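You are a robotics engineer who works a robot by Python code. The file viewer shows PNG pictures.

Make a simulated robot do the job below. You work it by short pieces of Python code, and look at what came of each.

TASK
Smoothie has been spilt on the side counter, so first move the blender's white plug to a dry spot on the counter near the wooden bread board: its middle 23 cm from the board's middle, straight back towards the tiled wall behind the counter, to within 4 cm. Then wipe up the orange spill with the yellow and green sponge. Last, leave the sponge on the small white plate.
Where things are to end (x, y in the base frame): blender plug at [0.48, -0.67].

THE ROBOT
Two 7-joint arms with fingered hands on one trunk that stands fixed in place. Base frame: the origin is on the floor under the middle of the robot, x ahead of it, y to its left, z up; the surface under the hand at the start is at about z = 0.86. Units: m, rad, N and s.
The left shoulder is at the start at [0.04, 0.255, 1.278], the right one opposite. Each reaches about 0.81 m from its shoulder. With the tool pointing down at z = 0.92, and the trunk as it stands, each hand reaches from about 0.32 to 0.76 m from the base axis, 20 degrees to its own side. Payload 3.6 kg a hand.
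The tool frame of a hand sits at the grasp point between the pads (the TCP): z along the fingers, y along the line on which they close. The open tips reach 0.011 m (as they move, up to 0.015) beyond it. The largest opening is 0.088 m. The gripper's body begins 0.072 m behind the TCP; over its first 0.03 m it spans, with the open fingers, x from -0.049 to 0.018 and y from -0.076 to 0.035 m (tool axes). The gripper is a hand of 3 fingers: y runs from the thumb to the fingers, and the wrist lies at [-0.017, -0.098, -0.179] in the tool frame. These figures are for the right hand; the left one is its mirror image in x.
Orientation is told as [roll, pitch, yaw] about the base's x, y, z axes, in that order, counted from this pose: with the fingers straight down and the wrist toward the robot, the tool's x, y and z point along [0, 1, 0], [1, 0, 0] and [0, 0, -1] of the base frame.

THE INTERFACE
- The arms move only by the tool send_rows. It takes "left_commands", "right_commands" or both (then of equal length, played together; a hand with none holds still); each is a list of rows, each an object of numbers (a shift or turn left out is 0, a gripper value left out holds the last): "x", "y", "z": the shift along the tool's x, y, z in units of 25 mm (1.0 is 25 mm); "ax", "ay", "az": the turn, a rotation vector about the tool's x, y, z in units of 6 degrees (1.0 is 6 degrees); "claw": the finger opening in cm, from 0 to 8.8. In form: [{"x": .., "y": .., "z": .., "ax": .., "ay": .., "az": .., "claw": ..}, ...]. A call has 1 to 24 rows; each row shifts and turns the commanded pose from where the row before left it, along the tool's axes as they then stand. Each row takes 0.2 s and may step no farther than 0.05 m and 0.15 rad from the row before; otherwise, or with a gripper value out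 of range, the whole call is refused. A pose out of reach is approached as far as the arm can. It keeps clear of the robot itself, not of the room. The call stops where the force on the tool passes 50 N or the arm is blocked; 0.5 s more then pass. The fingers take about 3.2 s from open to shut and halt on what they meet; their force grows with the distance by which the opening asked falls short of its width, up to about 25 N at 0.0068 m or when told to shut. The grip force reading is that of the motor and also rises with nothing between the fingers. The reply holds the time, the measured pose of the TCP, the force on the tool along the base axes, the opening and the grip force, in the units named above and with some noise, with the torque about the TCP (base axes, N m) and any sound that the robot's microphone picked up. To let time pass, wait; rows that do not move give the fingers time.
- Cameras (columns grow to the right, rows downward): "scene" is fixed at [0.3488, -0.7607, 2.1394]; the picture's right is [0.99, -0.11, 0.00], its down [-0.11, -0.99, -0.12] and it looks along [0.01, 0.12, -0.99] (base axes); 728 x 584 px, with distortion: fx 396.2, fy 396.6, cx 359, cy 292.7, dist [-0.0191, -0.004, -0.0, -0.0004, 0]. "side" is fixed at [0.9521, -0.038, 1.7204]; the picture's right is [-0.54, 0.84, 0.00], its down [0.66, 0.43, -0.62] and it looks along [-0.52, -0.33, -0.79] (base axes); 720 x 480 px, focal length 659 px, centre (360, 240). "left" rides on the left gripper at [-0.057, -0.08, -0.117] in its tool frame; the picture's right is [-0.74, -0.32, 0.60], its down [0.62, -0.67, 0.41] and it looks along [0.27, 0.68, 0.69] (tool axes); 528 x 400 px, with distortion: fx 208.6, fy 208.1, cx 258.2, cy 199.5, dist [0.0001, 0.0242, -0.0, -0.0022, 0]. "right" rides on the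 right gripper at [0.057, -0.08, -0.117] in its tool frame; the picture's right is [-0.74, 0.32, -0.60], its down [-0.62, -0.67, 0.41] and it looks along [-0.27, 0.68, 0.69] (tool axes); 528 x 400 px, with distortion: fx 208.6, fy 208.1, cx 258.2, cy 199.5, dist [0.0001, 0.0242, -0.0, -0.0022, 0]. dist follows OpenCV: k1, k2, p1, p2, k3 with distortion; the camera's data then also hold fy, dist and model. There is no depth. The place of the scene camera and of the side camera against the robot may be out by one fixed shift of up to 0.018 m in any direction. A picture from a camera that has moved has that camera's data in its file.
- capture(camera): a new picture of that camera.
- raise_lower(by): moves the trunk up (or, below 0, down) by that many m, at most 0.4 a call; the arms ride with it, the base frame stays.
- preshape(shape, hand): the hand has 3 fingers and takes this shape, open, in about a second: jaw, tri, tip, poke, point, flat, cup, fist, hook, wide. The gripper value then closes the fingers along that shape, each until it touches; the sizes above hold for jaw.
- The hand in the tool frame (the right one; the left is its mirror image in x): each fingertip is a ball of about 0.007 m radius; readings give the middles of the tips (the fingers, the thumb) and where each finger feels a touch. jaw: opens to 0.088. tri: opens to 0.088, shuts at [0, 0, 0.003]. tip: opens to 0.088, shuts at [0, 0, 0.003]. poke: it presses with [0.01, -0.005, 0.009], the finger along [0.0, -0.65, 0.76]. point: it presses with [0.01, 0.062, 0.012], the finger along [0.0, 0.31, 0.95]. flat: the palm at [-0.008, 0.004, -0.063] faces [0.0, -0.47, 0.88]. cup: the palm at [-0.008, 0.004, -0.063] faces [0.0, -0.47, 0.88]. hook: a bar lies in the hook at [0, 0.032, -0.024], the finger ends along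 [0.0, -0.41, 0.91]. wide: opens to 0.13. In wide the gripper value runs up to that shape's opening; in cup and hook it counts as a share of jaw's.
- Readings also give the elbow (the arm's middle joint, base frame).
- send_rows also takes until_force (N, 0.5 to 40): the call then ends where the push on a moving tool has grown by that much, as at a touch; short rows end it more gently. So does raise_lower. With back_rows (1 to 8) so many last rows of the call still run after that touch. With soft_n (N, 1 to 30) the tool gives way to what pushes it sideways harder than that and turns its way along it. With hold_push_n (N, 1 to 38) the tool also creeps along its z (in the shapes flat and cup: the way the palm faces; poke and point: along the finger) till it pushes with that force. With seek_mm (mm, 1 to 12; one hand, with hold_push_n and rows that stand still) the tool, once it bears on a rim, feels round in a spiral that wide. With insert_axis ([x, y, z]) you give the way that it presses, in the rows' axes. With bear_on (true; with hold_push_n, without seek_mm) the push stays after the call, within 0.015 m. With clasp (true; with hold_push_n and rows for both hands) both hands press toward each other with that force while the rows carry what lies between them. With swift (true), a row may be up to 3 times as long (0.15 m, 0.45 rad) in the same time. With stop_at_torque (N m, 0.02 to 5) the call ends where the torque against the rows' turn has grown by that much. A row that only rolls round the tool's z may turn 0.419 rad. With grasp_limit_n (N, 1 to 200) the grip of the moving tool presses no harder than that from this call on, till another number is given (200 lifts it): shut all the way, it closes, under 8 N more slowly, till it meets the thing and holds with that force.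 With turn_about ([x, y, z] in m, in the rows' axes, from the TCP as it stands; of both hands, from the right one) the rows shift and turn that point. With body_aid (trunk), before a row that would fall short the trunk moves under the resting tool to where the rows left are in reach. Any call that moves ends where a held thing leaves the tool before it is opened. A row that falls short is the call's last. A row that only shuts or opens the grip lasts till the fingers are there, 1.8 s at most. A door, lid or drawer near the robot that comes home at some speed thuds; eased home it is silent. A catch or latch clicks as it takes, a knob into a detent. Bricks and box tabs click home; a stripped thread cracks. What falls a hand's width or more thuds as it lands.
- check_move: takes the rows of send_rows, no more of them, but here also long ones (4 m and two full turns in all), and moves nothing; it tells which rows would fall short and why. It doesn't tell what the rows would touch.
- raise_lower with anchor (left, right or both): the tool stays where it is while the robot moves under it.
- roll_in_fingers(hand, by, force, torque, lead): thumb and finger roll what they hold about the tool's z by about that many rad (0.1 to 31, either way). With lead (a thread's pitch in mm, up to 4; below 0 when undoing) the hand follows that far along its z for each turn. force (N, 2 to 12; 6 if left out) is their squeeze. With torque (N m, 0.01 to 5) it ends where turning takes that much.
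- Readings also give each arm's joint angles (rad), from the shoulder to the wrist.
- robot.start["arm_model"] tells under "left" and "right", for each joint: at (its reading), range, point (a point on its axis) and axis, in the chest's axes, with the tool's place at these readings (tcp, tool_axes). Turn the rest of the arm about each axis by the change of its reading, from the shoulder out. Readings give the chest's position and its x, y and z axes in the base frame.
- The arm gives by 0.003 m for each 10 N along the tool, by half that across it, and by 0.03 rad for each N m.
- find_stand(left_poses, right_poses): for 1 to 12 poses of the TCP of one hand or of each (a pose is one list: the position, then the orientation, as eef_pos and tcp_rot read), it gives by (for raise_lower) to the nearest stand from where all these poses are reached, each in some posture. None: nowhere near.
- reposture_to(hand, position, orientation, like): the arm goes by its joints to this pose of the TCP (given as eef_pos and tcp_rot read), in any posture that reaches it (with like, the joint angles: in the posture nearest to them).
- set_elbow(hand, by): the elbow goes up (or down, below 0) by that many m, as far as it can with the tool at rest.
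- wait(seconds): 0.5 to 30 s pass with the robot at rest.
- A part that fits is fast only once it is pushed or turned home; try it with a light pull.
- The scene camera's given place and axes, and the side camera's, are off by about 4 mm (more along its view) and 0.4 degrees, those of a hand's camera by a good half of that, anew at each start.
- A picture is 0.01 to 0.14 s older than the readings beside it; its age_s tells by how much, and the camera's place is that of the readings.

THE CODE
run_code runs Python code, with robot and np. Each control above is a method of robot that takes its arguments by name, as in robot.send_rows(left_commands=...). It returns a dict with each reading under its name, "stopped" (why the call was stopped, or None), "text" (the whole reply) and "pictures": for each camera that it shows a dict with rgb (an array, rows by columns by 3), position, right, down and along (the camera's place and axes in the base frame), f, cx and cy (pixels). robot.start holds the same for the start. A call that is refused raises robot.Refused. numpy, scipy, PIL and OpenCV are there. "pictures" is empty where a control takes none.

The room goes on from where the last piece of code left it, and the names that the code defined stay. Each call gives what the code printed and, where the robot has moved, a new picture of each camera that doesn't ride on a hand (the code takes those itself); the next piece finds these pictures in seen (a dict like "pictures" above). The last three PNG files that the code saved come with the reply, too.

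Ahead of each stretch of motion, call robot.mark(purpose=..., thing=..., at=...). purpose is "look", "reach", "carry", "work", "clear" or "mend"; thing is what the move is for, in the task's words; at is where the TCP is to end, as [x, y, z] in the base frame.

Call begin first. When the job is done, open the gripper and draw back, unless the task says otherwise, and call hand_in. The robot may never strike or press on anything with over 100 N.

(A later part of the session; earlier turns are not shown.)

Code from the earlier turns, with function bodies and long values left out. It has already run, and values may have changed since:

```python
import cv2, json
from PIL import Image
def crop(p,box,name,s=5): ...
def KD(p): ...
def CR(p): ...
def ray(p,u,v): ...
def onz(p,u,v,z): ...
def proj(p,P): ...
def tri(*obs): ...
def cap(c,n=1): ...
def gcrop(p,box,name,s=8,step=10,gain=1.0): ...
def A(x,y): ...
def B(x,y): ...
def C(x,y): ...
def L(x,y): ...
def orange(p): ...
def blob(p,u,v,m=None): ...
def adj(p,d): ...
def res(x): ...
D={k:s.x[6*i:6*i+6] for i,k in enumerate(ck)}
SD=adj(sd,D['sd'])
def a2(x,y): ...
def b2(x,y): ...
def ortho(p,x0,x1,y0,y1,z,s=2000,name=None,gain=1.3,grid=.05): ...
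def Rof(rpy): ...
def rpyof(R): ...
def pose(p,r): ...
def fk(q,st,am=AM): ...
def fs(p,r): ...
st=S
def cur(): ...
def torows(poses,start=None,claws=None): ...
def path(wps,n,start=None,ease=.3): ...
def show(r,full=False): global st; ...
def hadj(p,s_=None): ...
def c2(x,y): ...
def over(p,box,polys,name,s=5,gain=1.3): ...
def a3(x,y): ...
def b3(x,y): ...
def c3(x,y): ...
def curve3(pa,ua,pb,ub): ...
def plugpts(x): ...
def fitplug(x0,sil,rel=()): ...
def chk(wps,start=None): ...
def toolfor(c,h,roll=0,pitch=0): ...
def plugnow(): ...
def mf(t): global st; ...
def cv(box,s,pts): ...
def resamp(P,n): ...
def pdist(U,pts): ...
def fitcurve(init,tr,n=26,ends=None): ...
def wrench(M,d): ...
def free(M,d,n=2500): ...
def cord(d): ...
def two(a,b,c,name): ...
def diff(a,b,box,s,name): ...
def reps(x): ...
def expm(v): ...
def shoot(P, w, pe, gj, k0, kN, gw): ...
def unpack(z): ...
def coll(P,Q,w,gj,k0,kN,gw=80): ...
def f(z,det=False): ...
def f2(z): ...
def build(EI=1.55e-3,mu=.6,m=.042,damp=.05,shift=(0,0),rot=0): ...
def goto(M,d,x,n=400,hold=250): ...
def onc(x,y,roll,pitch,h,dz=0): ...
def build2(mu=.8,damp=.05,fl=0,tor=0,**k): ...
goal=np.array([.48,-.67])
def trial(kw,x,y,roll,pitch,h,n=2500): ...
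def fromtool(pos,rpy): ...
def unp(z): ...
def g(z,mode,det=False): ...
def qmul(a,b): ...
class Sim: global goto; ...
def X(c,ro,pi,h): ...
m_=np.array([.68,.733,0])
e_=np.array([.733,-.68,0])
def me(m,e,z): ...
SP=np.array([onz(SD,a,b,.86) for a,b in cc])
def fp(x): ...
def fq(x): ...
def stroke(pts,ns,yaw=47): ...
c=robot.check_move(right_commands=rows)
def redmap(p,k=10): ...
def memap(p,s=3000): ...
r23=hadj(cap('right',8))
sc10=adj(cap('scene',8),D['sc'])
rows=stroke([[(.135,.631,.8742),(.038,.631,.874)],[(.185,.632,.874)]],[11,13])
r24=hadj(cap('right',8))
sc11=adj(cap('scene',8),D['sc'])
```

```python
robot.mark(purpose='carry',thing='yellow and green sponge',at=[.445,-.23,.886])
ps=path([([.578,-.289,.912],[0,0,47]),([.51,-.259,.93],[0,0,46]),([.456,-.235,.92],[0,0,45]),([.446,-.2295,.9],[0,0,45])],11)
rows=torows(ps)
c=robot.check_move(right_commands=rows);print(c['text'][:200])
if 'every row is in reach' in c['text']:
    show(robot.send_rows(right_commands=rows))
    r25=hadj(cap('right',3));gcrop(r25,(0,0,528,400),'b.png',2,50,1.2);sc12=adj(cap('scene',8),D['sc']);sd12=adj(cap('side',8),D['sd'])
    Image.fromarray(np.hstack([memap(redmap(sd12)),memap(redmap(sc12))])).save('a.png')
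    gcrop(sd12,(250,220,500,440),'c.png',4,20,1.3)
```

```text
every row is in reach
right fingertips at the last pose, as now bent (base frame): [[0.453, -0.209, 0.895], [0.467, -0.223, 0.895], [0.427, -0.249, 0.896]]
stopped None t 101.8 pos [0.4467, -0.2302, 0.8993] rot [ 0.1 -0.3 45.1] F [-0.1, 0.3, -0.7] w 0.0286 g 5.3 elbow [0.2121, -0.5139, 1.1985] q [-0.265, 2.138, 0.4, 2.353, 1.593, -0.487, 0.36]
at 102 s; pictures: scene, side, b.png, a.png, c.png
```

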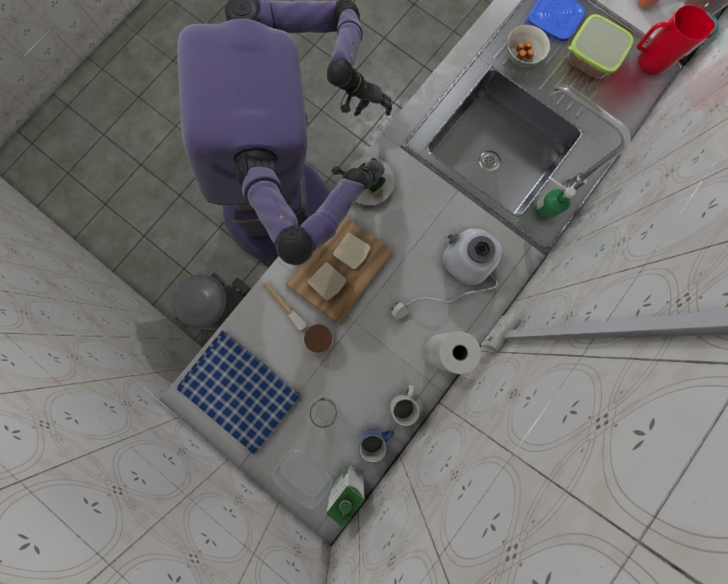

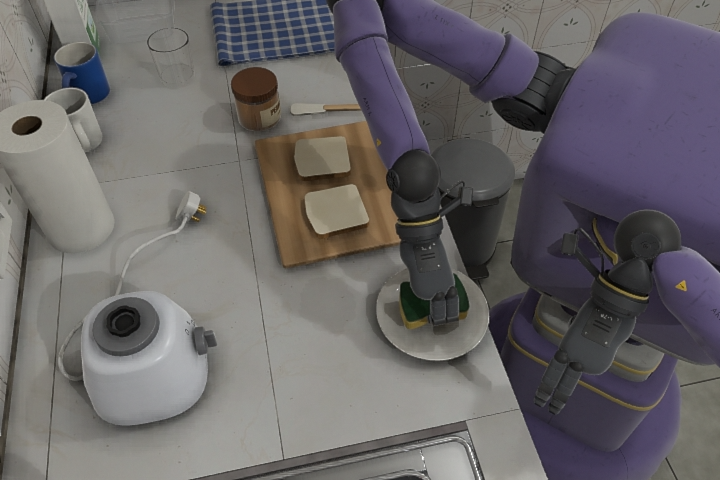

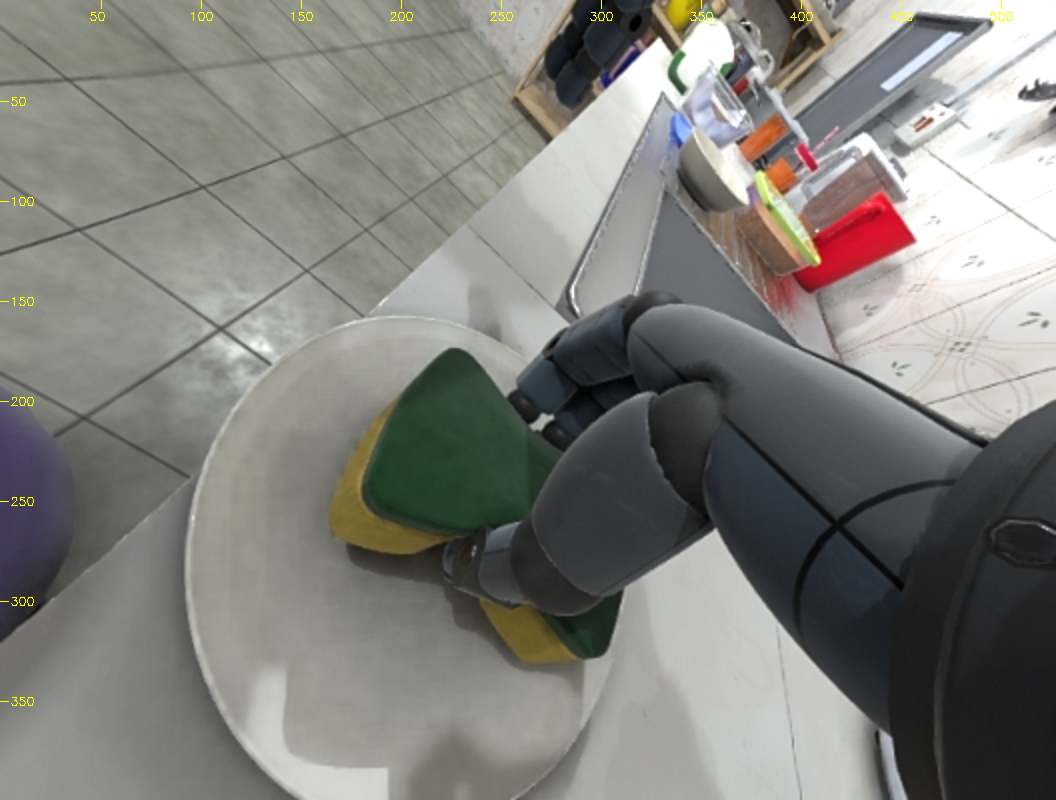

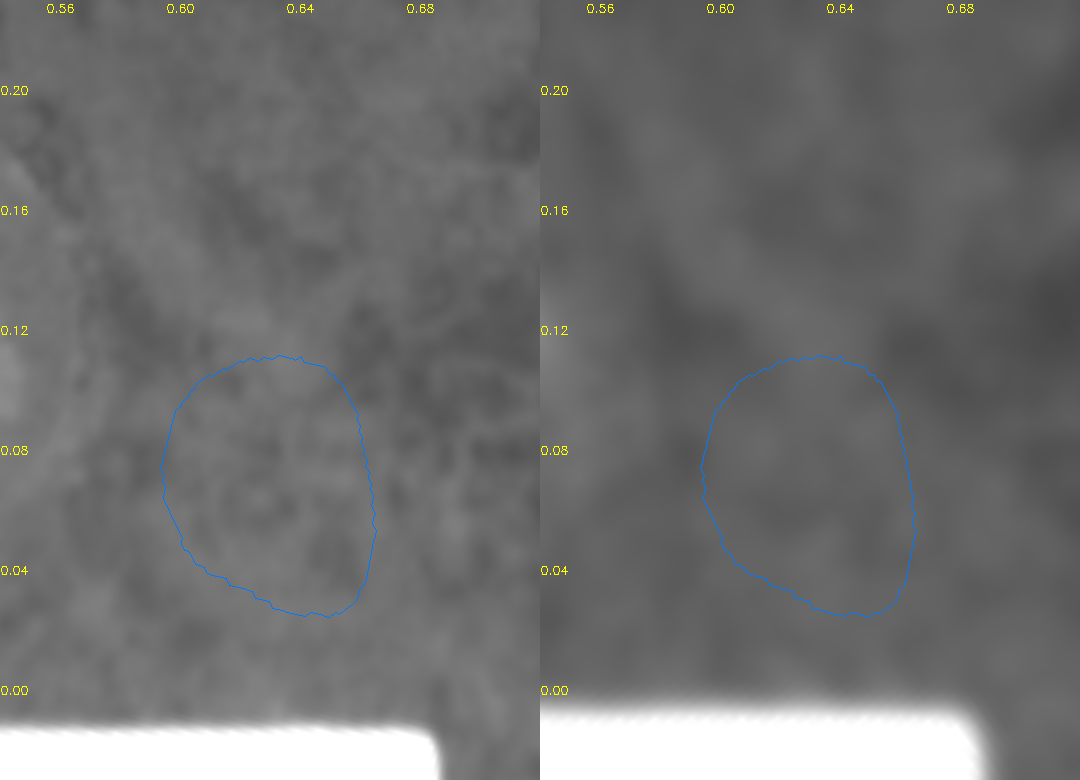

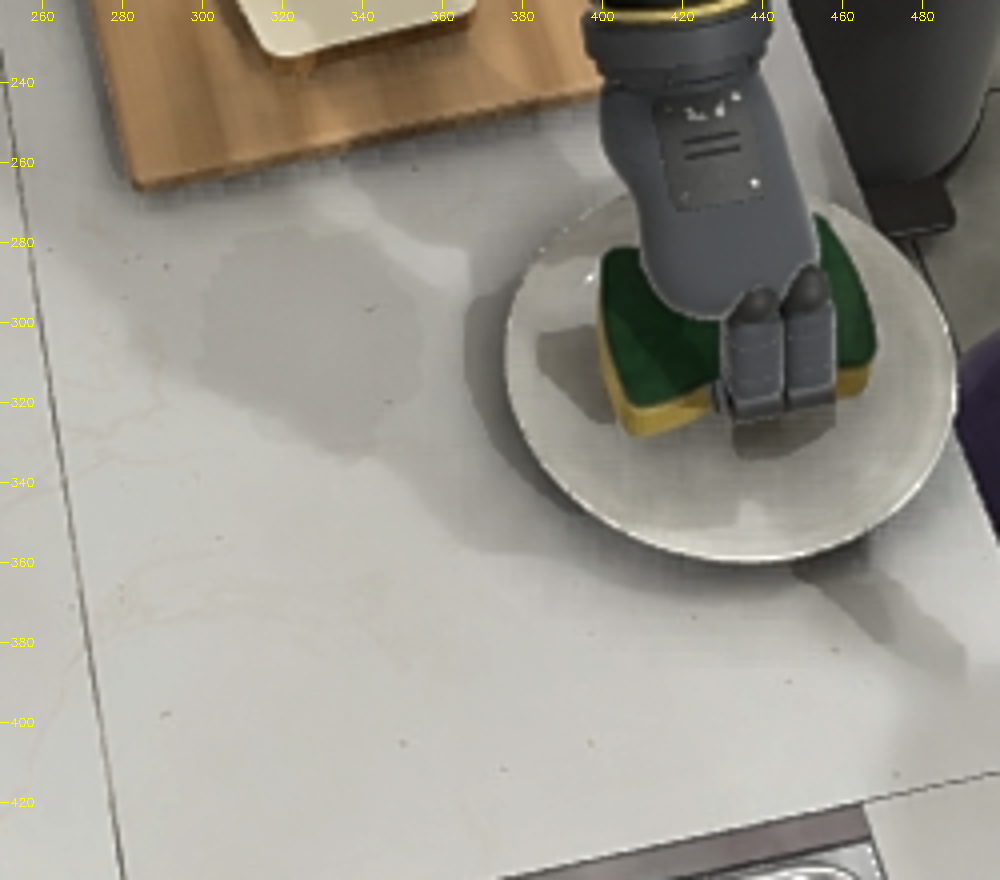

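```python
def lum(p,lo,hi):
    a=p['rgb'].astype(np.float32).mean(-1);q=dict(p);q['rgb']=np.repeat(np.clip((a-lo)/(hi-lo)*255,0,255).astype(np.uint8)[...,None],3,-1);return q
lh2=cap('left',6)
Image.fromarray(np.hstack([memap(lum(sd12,115,165),2000),memap(lum(sc12,100,150),2000),memap(lum(r23,80,170),2000),memap(lum(r24,80,170),2000)])).save('a.png')
gcrop(lum(sc12,90,160),(330,150,470,290),'b.png',6,20)
gcrop(lh2,(0,0,528,400),'c.png',2,50,1.2)
```

```text
at 102 s; pictures: a.png, b.png, c.png
```

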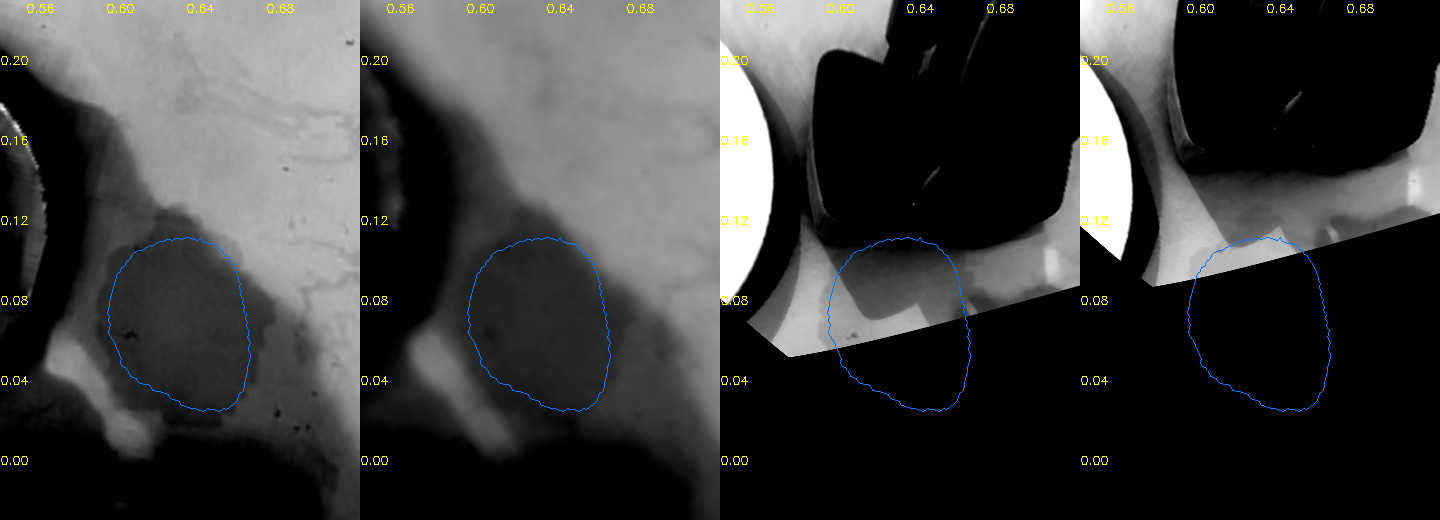

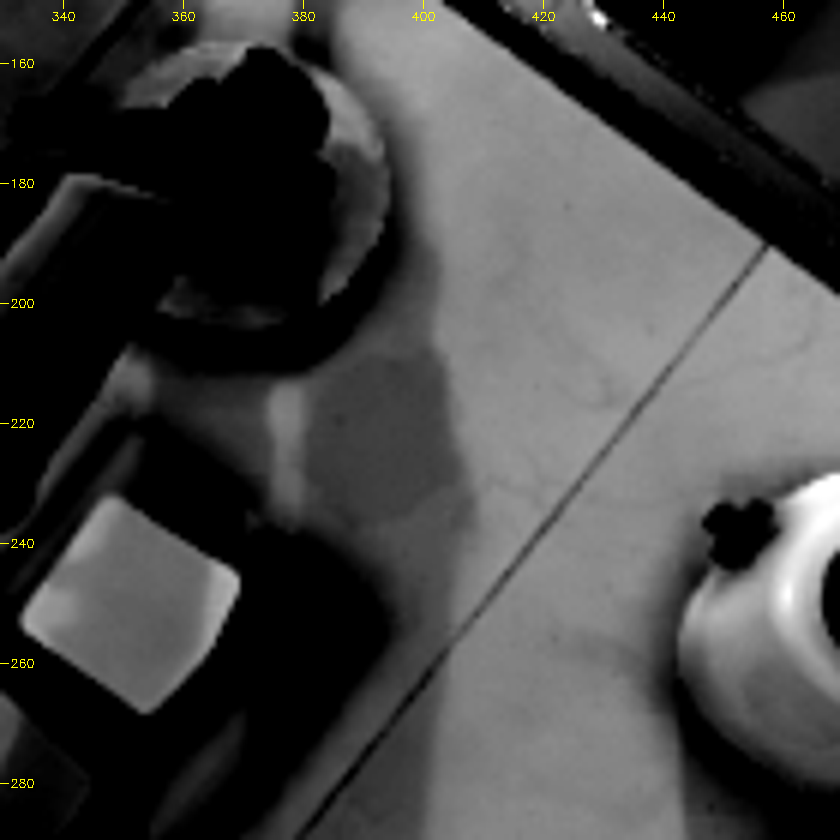

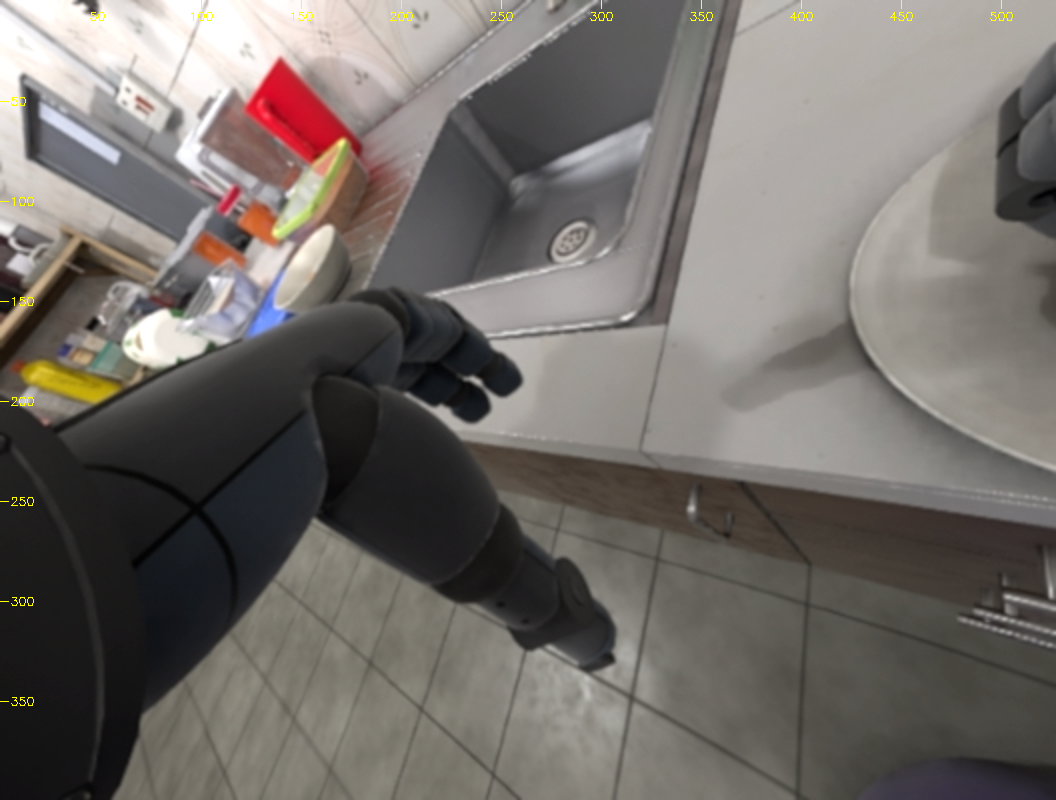

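```python
show(robot.send_rows(right_commands=torows(path([([.4455,-.2298,.885],[0,0,45])],3))))
robot.mark(purpose='clear',thing='yellow and green sponge',at=[.41,-.31,1.02])
show(robot.send_rows(right_commands=[dict(claw=6.0),dict(claw=8.5)]))
r26=hadj(cap('right',3));gcrop(r26,(0,0,528,400),'b.png',2,50,1.2)
```

```text
stopped None t 102.7 pos [0.4454, -0.2291, 0.8849] rot [-0.1  0.1 44.6] F [0.4, -0.2, -0.9] w 0.0286 g 5.0 elbow [0.224, -0.5059, 1.1992] q [-0.305, 2.159, 0.389, 2.358, 1.491, -0.457, 0.45]
stopped None t 104.5 pos [0.4451, -0.2287, 0.8858] rot [-0.1  0.1 44.6] F [0.0, -0.4, -0.4] w 0.0816 g 0.0 elbow [0.224, -0.5059, 1.1992] q [-0.307, 2.157, 0.389, 2.361, 1.482, -0.459, 0.457]
at 105 s; pictures: scene, side, b.png
```

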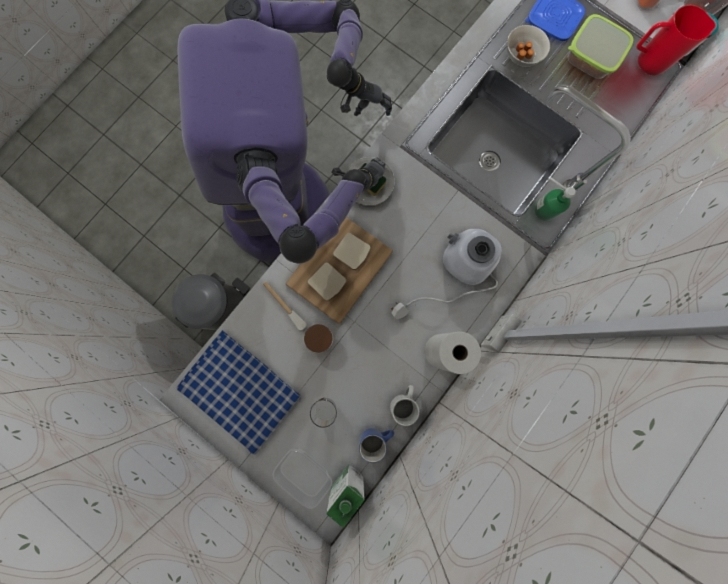

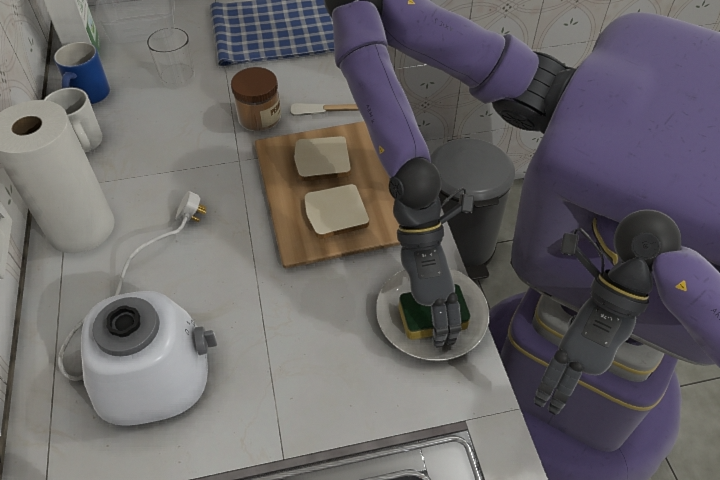

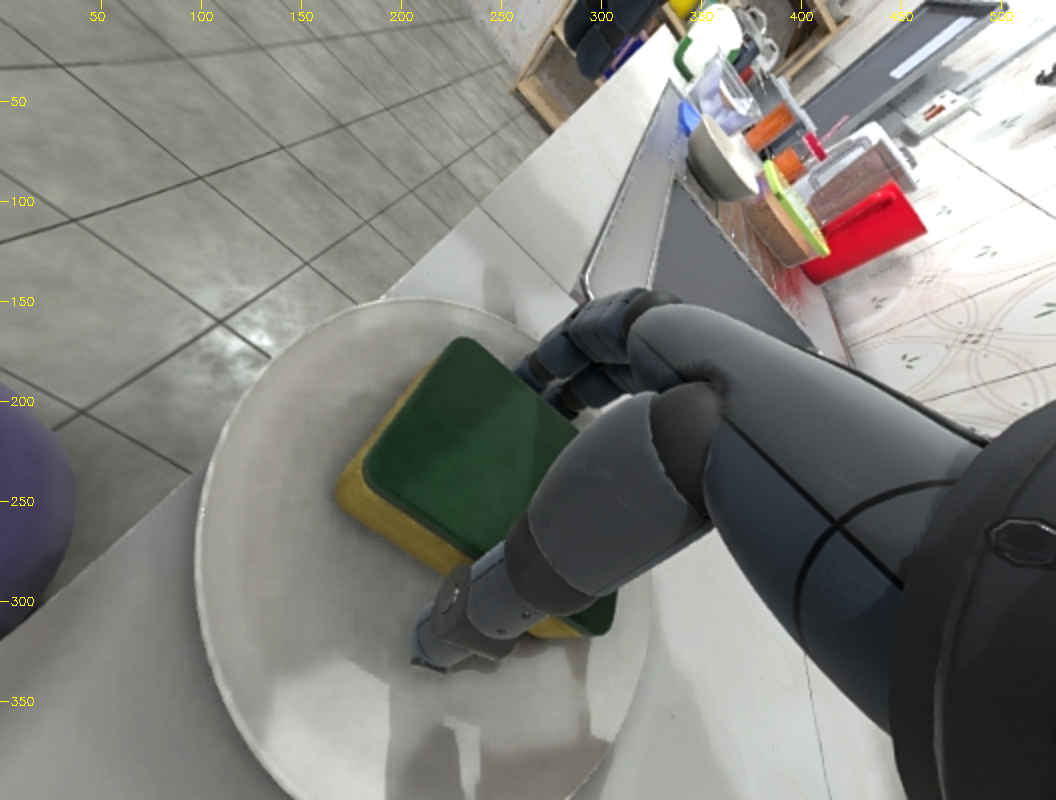

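```python
ps=path([([.447,-.227,.93],[0,0,44]),([.44,-.33,1.03],[0,0,25])],8)
rows=torows(ps,claws=[8.8]*8)
c=robot.check_move(right_commands=rows);print(c['text'][:200])
if 'every row is in reach' in c['text']:
    robot.mark(purpose='clear',thing='yellow and green sponge',at=[.44,-.33,1.03])
    show(robot.send_rows(right_commands=rows))
scF=adj(cap('scene',6),D['sc']);sdF=adj(cap('side',6),D['sd']);rF=hadj(cap('right',4))
Xp,e=tri((scF,399.5,310.5),(sdF,188.5,206.5));print(Xp,e,np.linalg.norm(Xp[:2]-goal),np.linalg.norm(Xp[:2]-[.3125,-.5084]))
th=np.linspace(0,2*np.pi,40);circ=np.c_[goal[0]+.04*np.cos(th),goal[1]+.04*np.sin(th),[.885]*40]
over(scF,(270,140,520,400),[(circ,(255,0,0))],'a.png',4,1.4);gcrop(rF,(0,0,528,400),'b.png',2,50,1.2);diff(sdF,SD,(0,0,720,480),1,'c.png')
```

```text
every row is in reach
right fingertips at the last pose, as now bent (base frame): [[0.481, -0.3, 1.025], [0.49, -0.318, 1.025], [0.394, -0.352, 1.027]]
stopped None t 106.5 pos [0.4405, -0.3295, 1.0291] rot [ 0.2 -0.1 25.2] F [-0.2, -0.2, 1.0] w 0.0874 g 0.1 elbow [0.1243, -0.5485, 1.1544] q [0.33, 1.869, 0.307, 2.215, 1.876, -1.08, 0.302]
[ 0.4884 -0.6742  0.8851] [0.0004, 0.0004] 0.009383599176977916 0.24170389950556256
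at 107 s; pictures: scene, side, a.png, b.png, c.png
```

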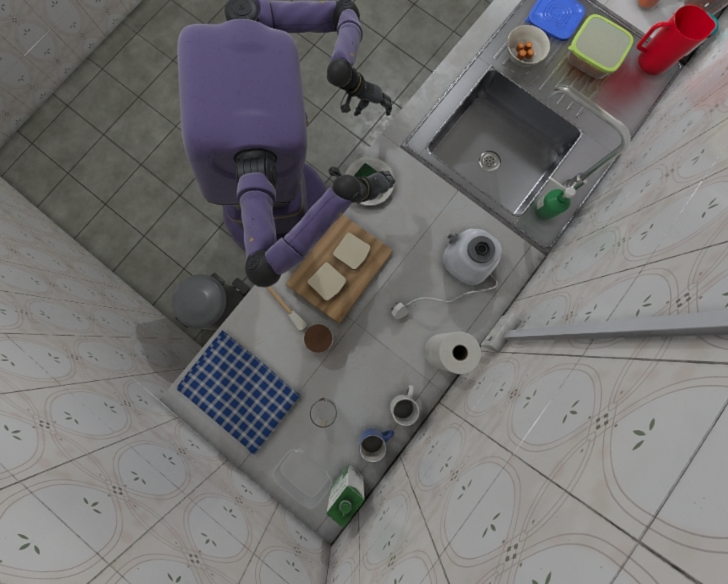

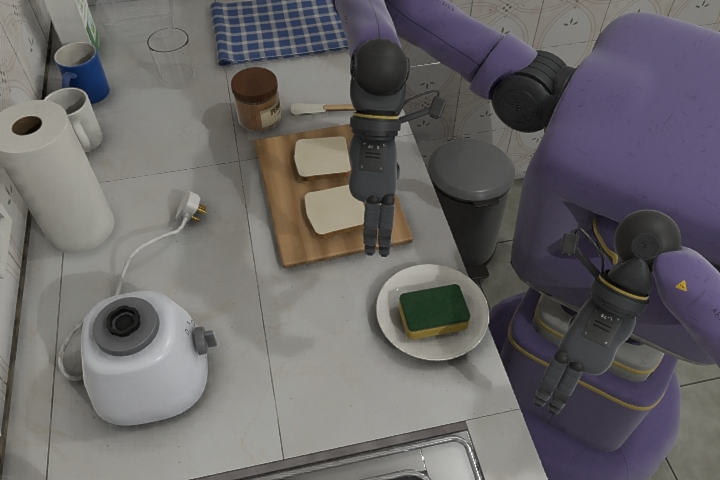

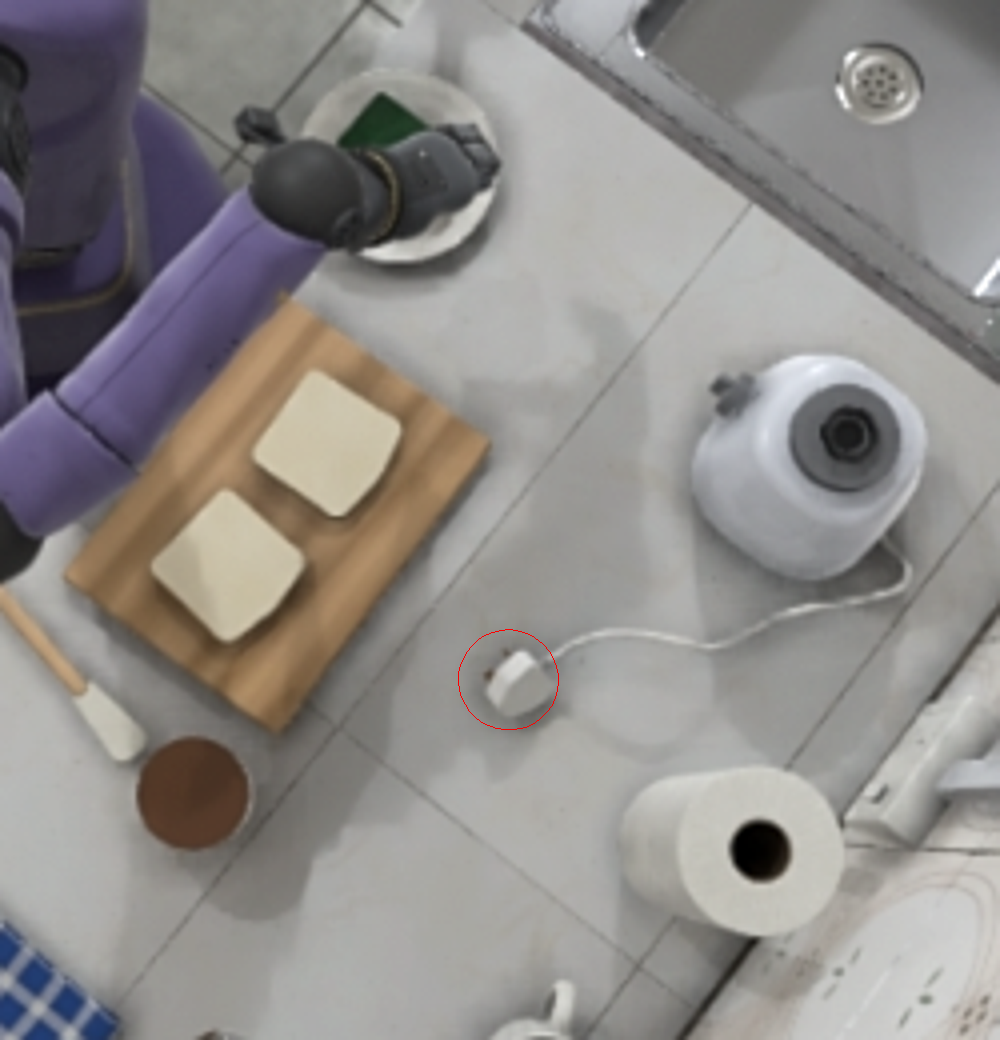

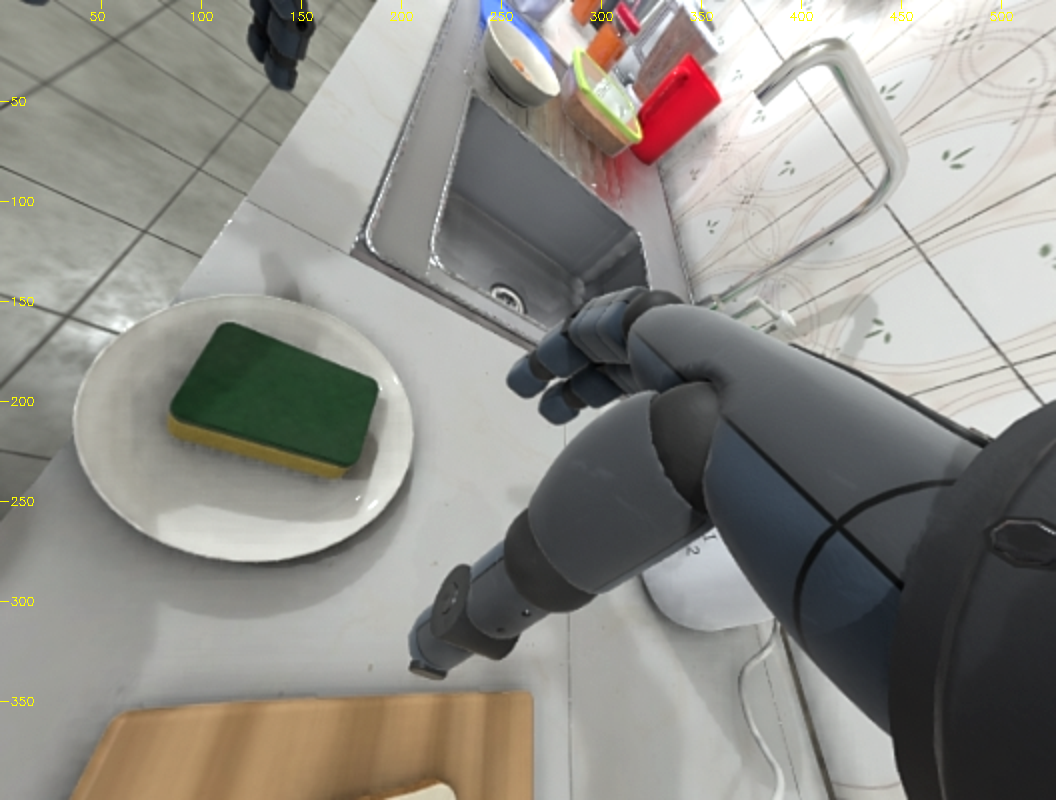

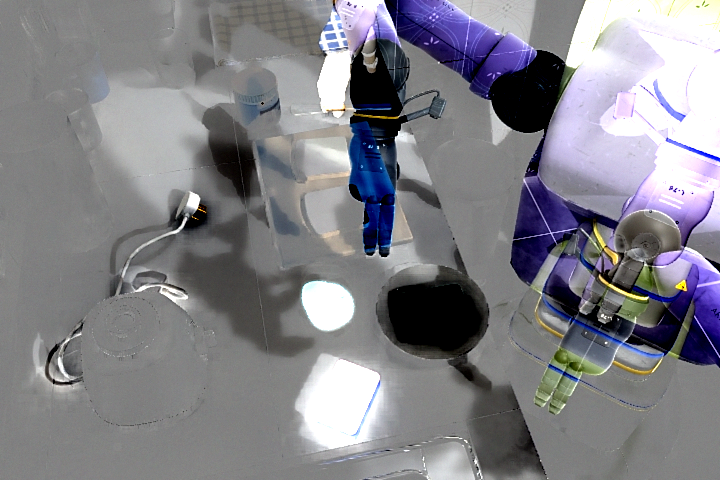

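Request:
hand_in()

```text
Handed in.
```

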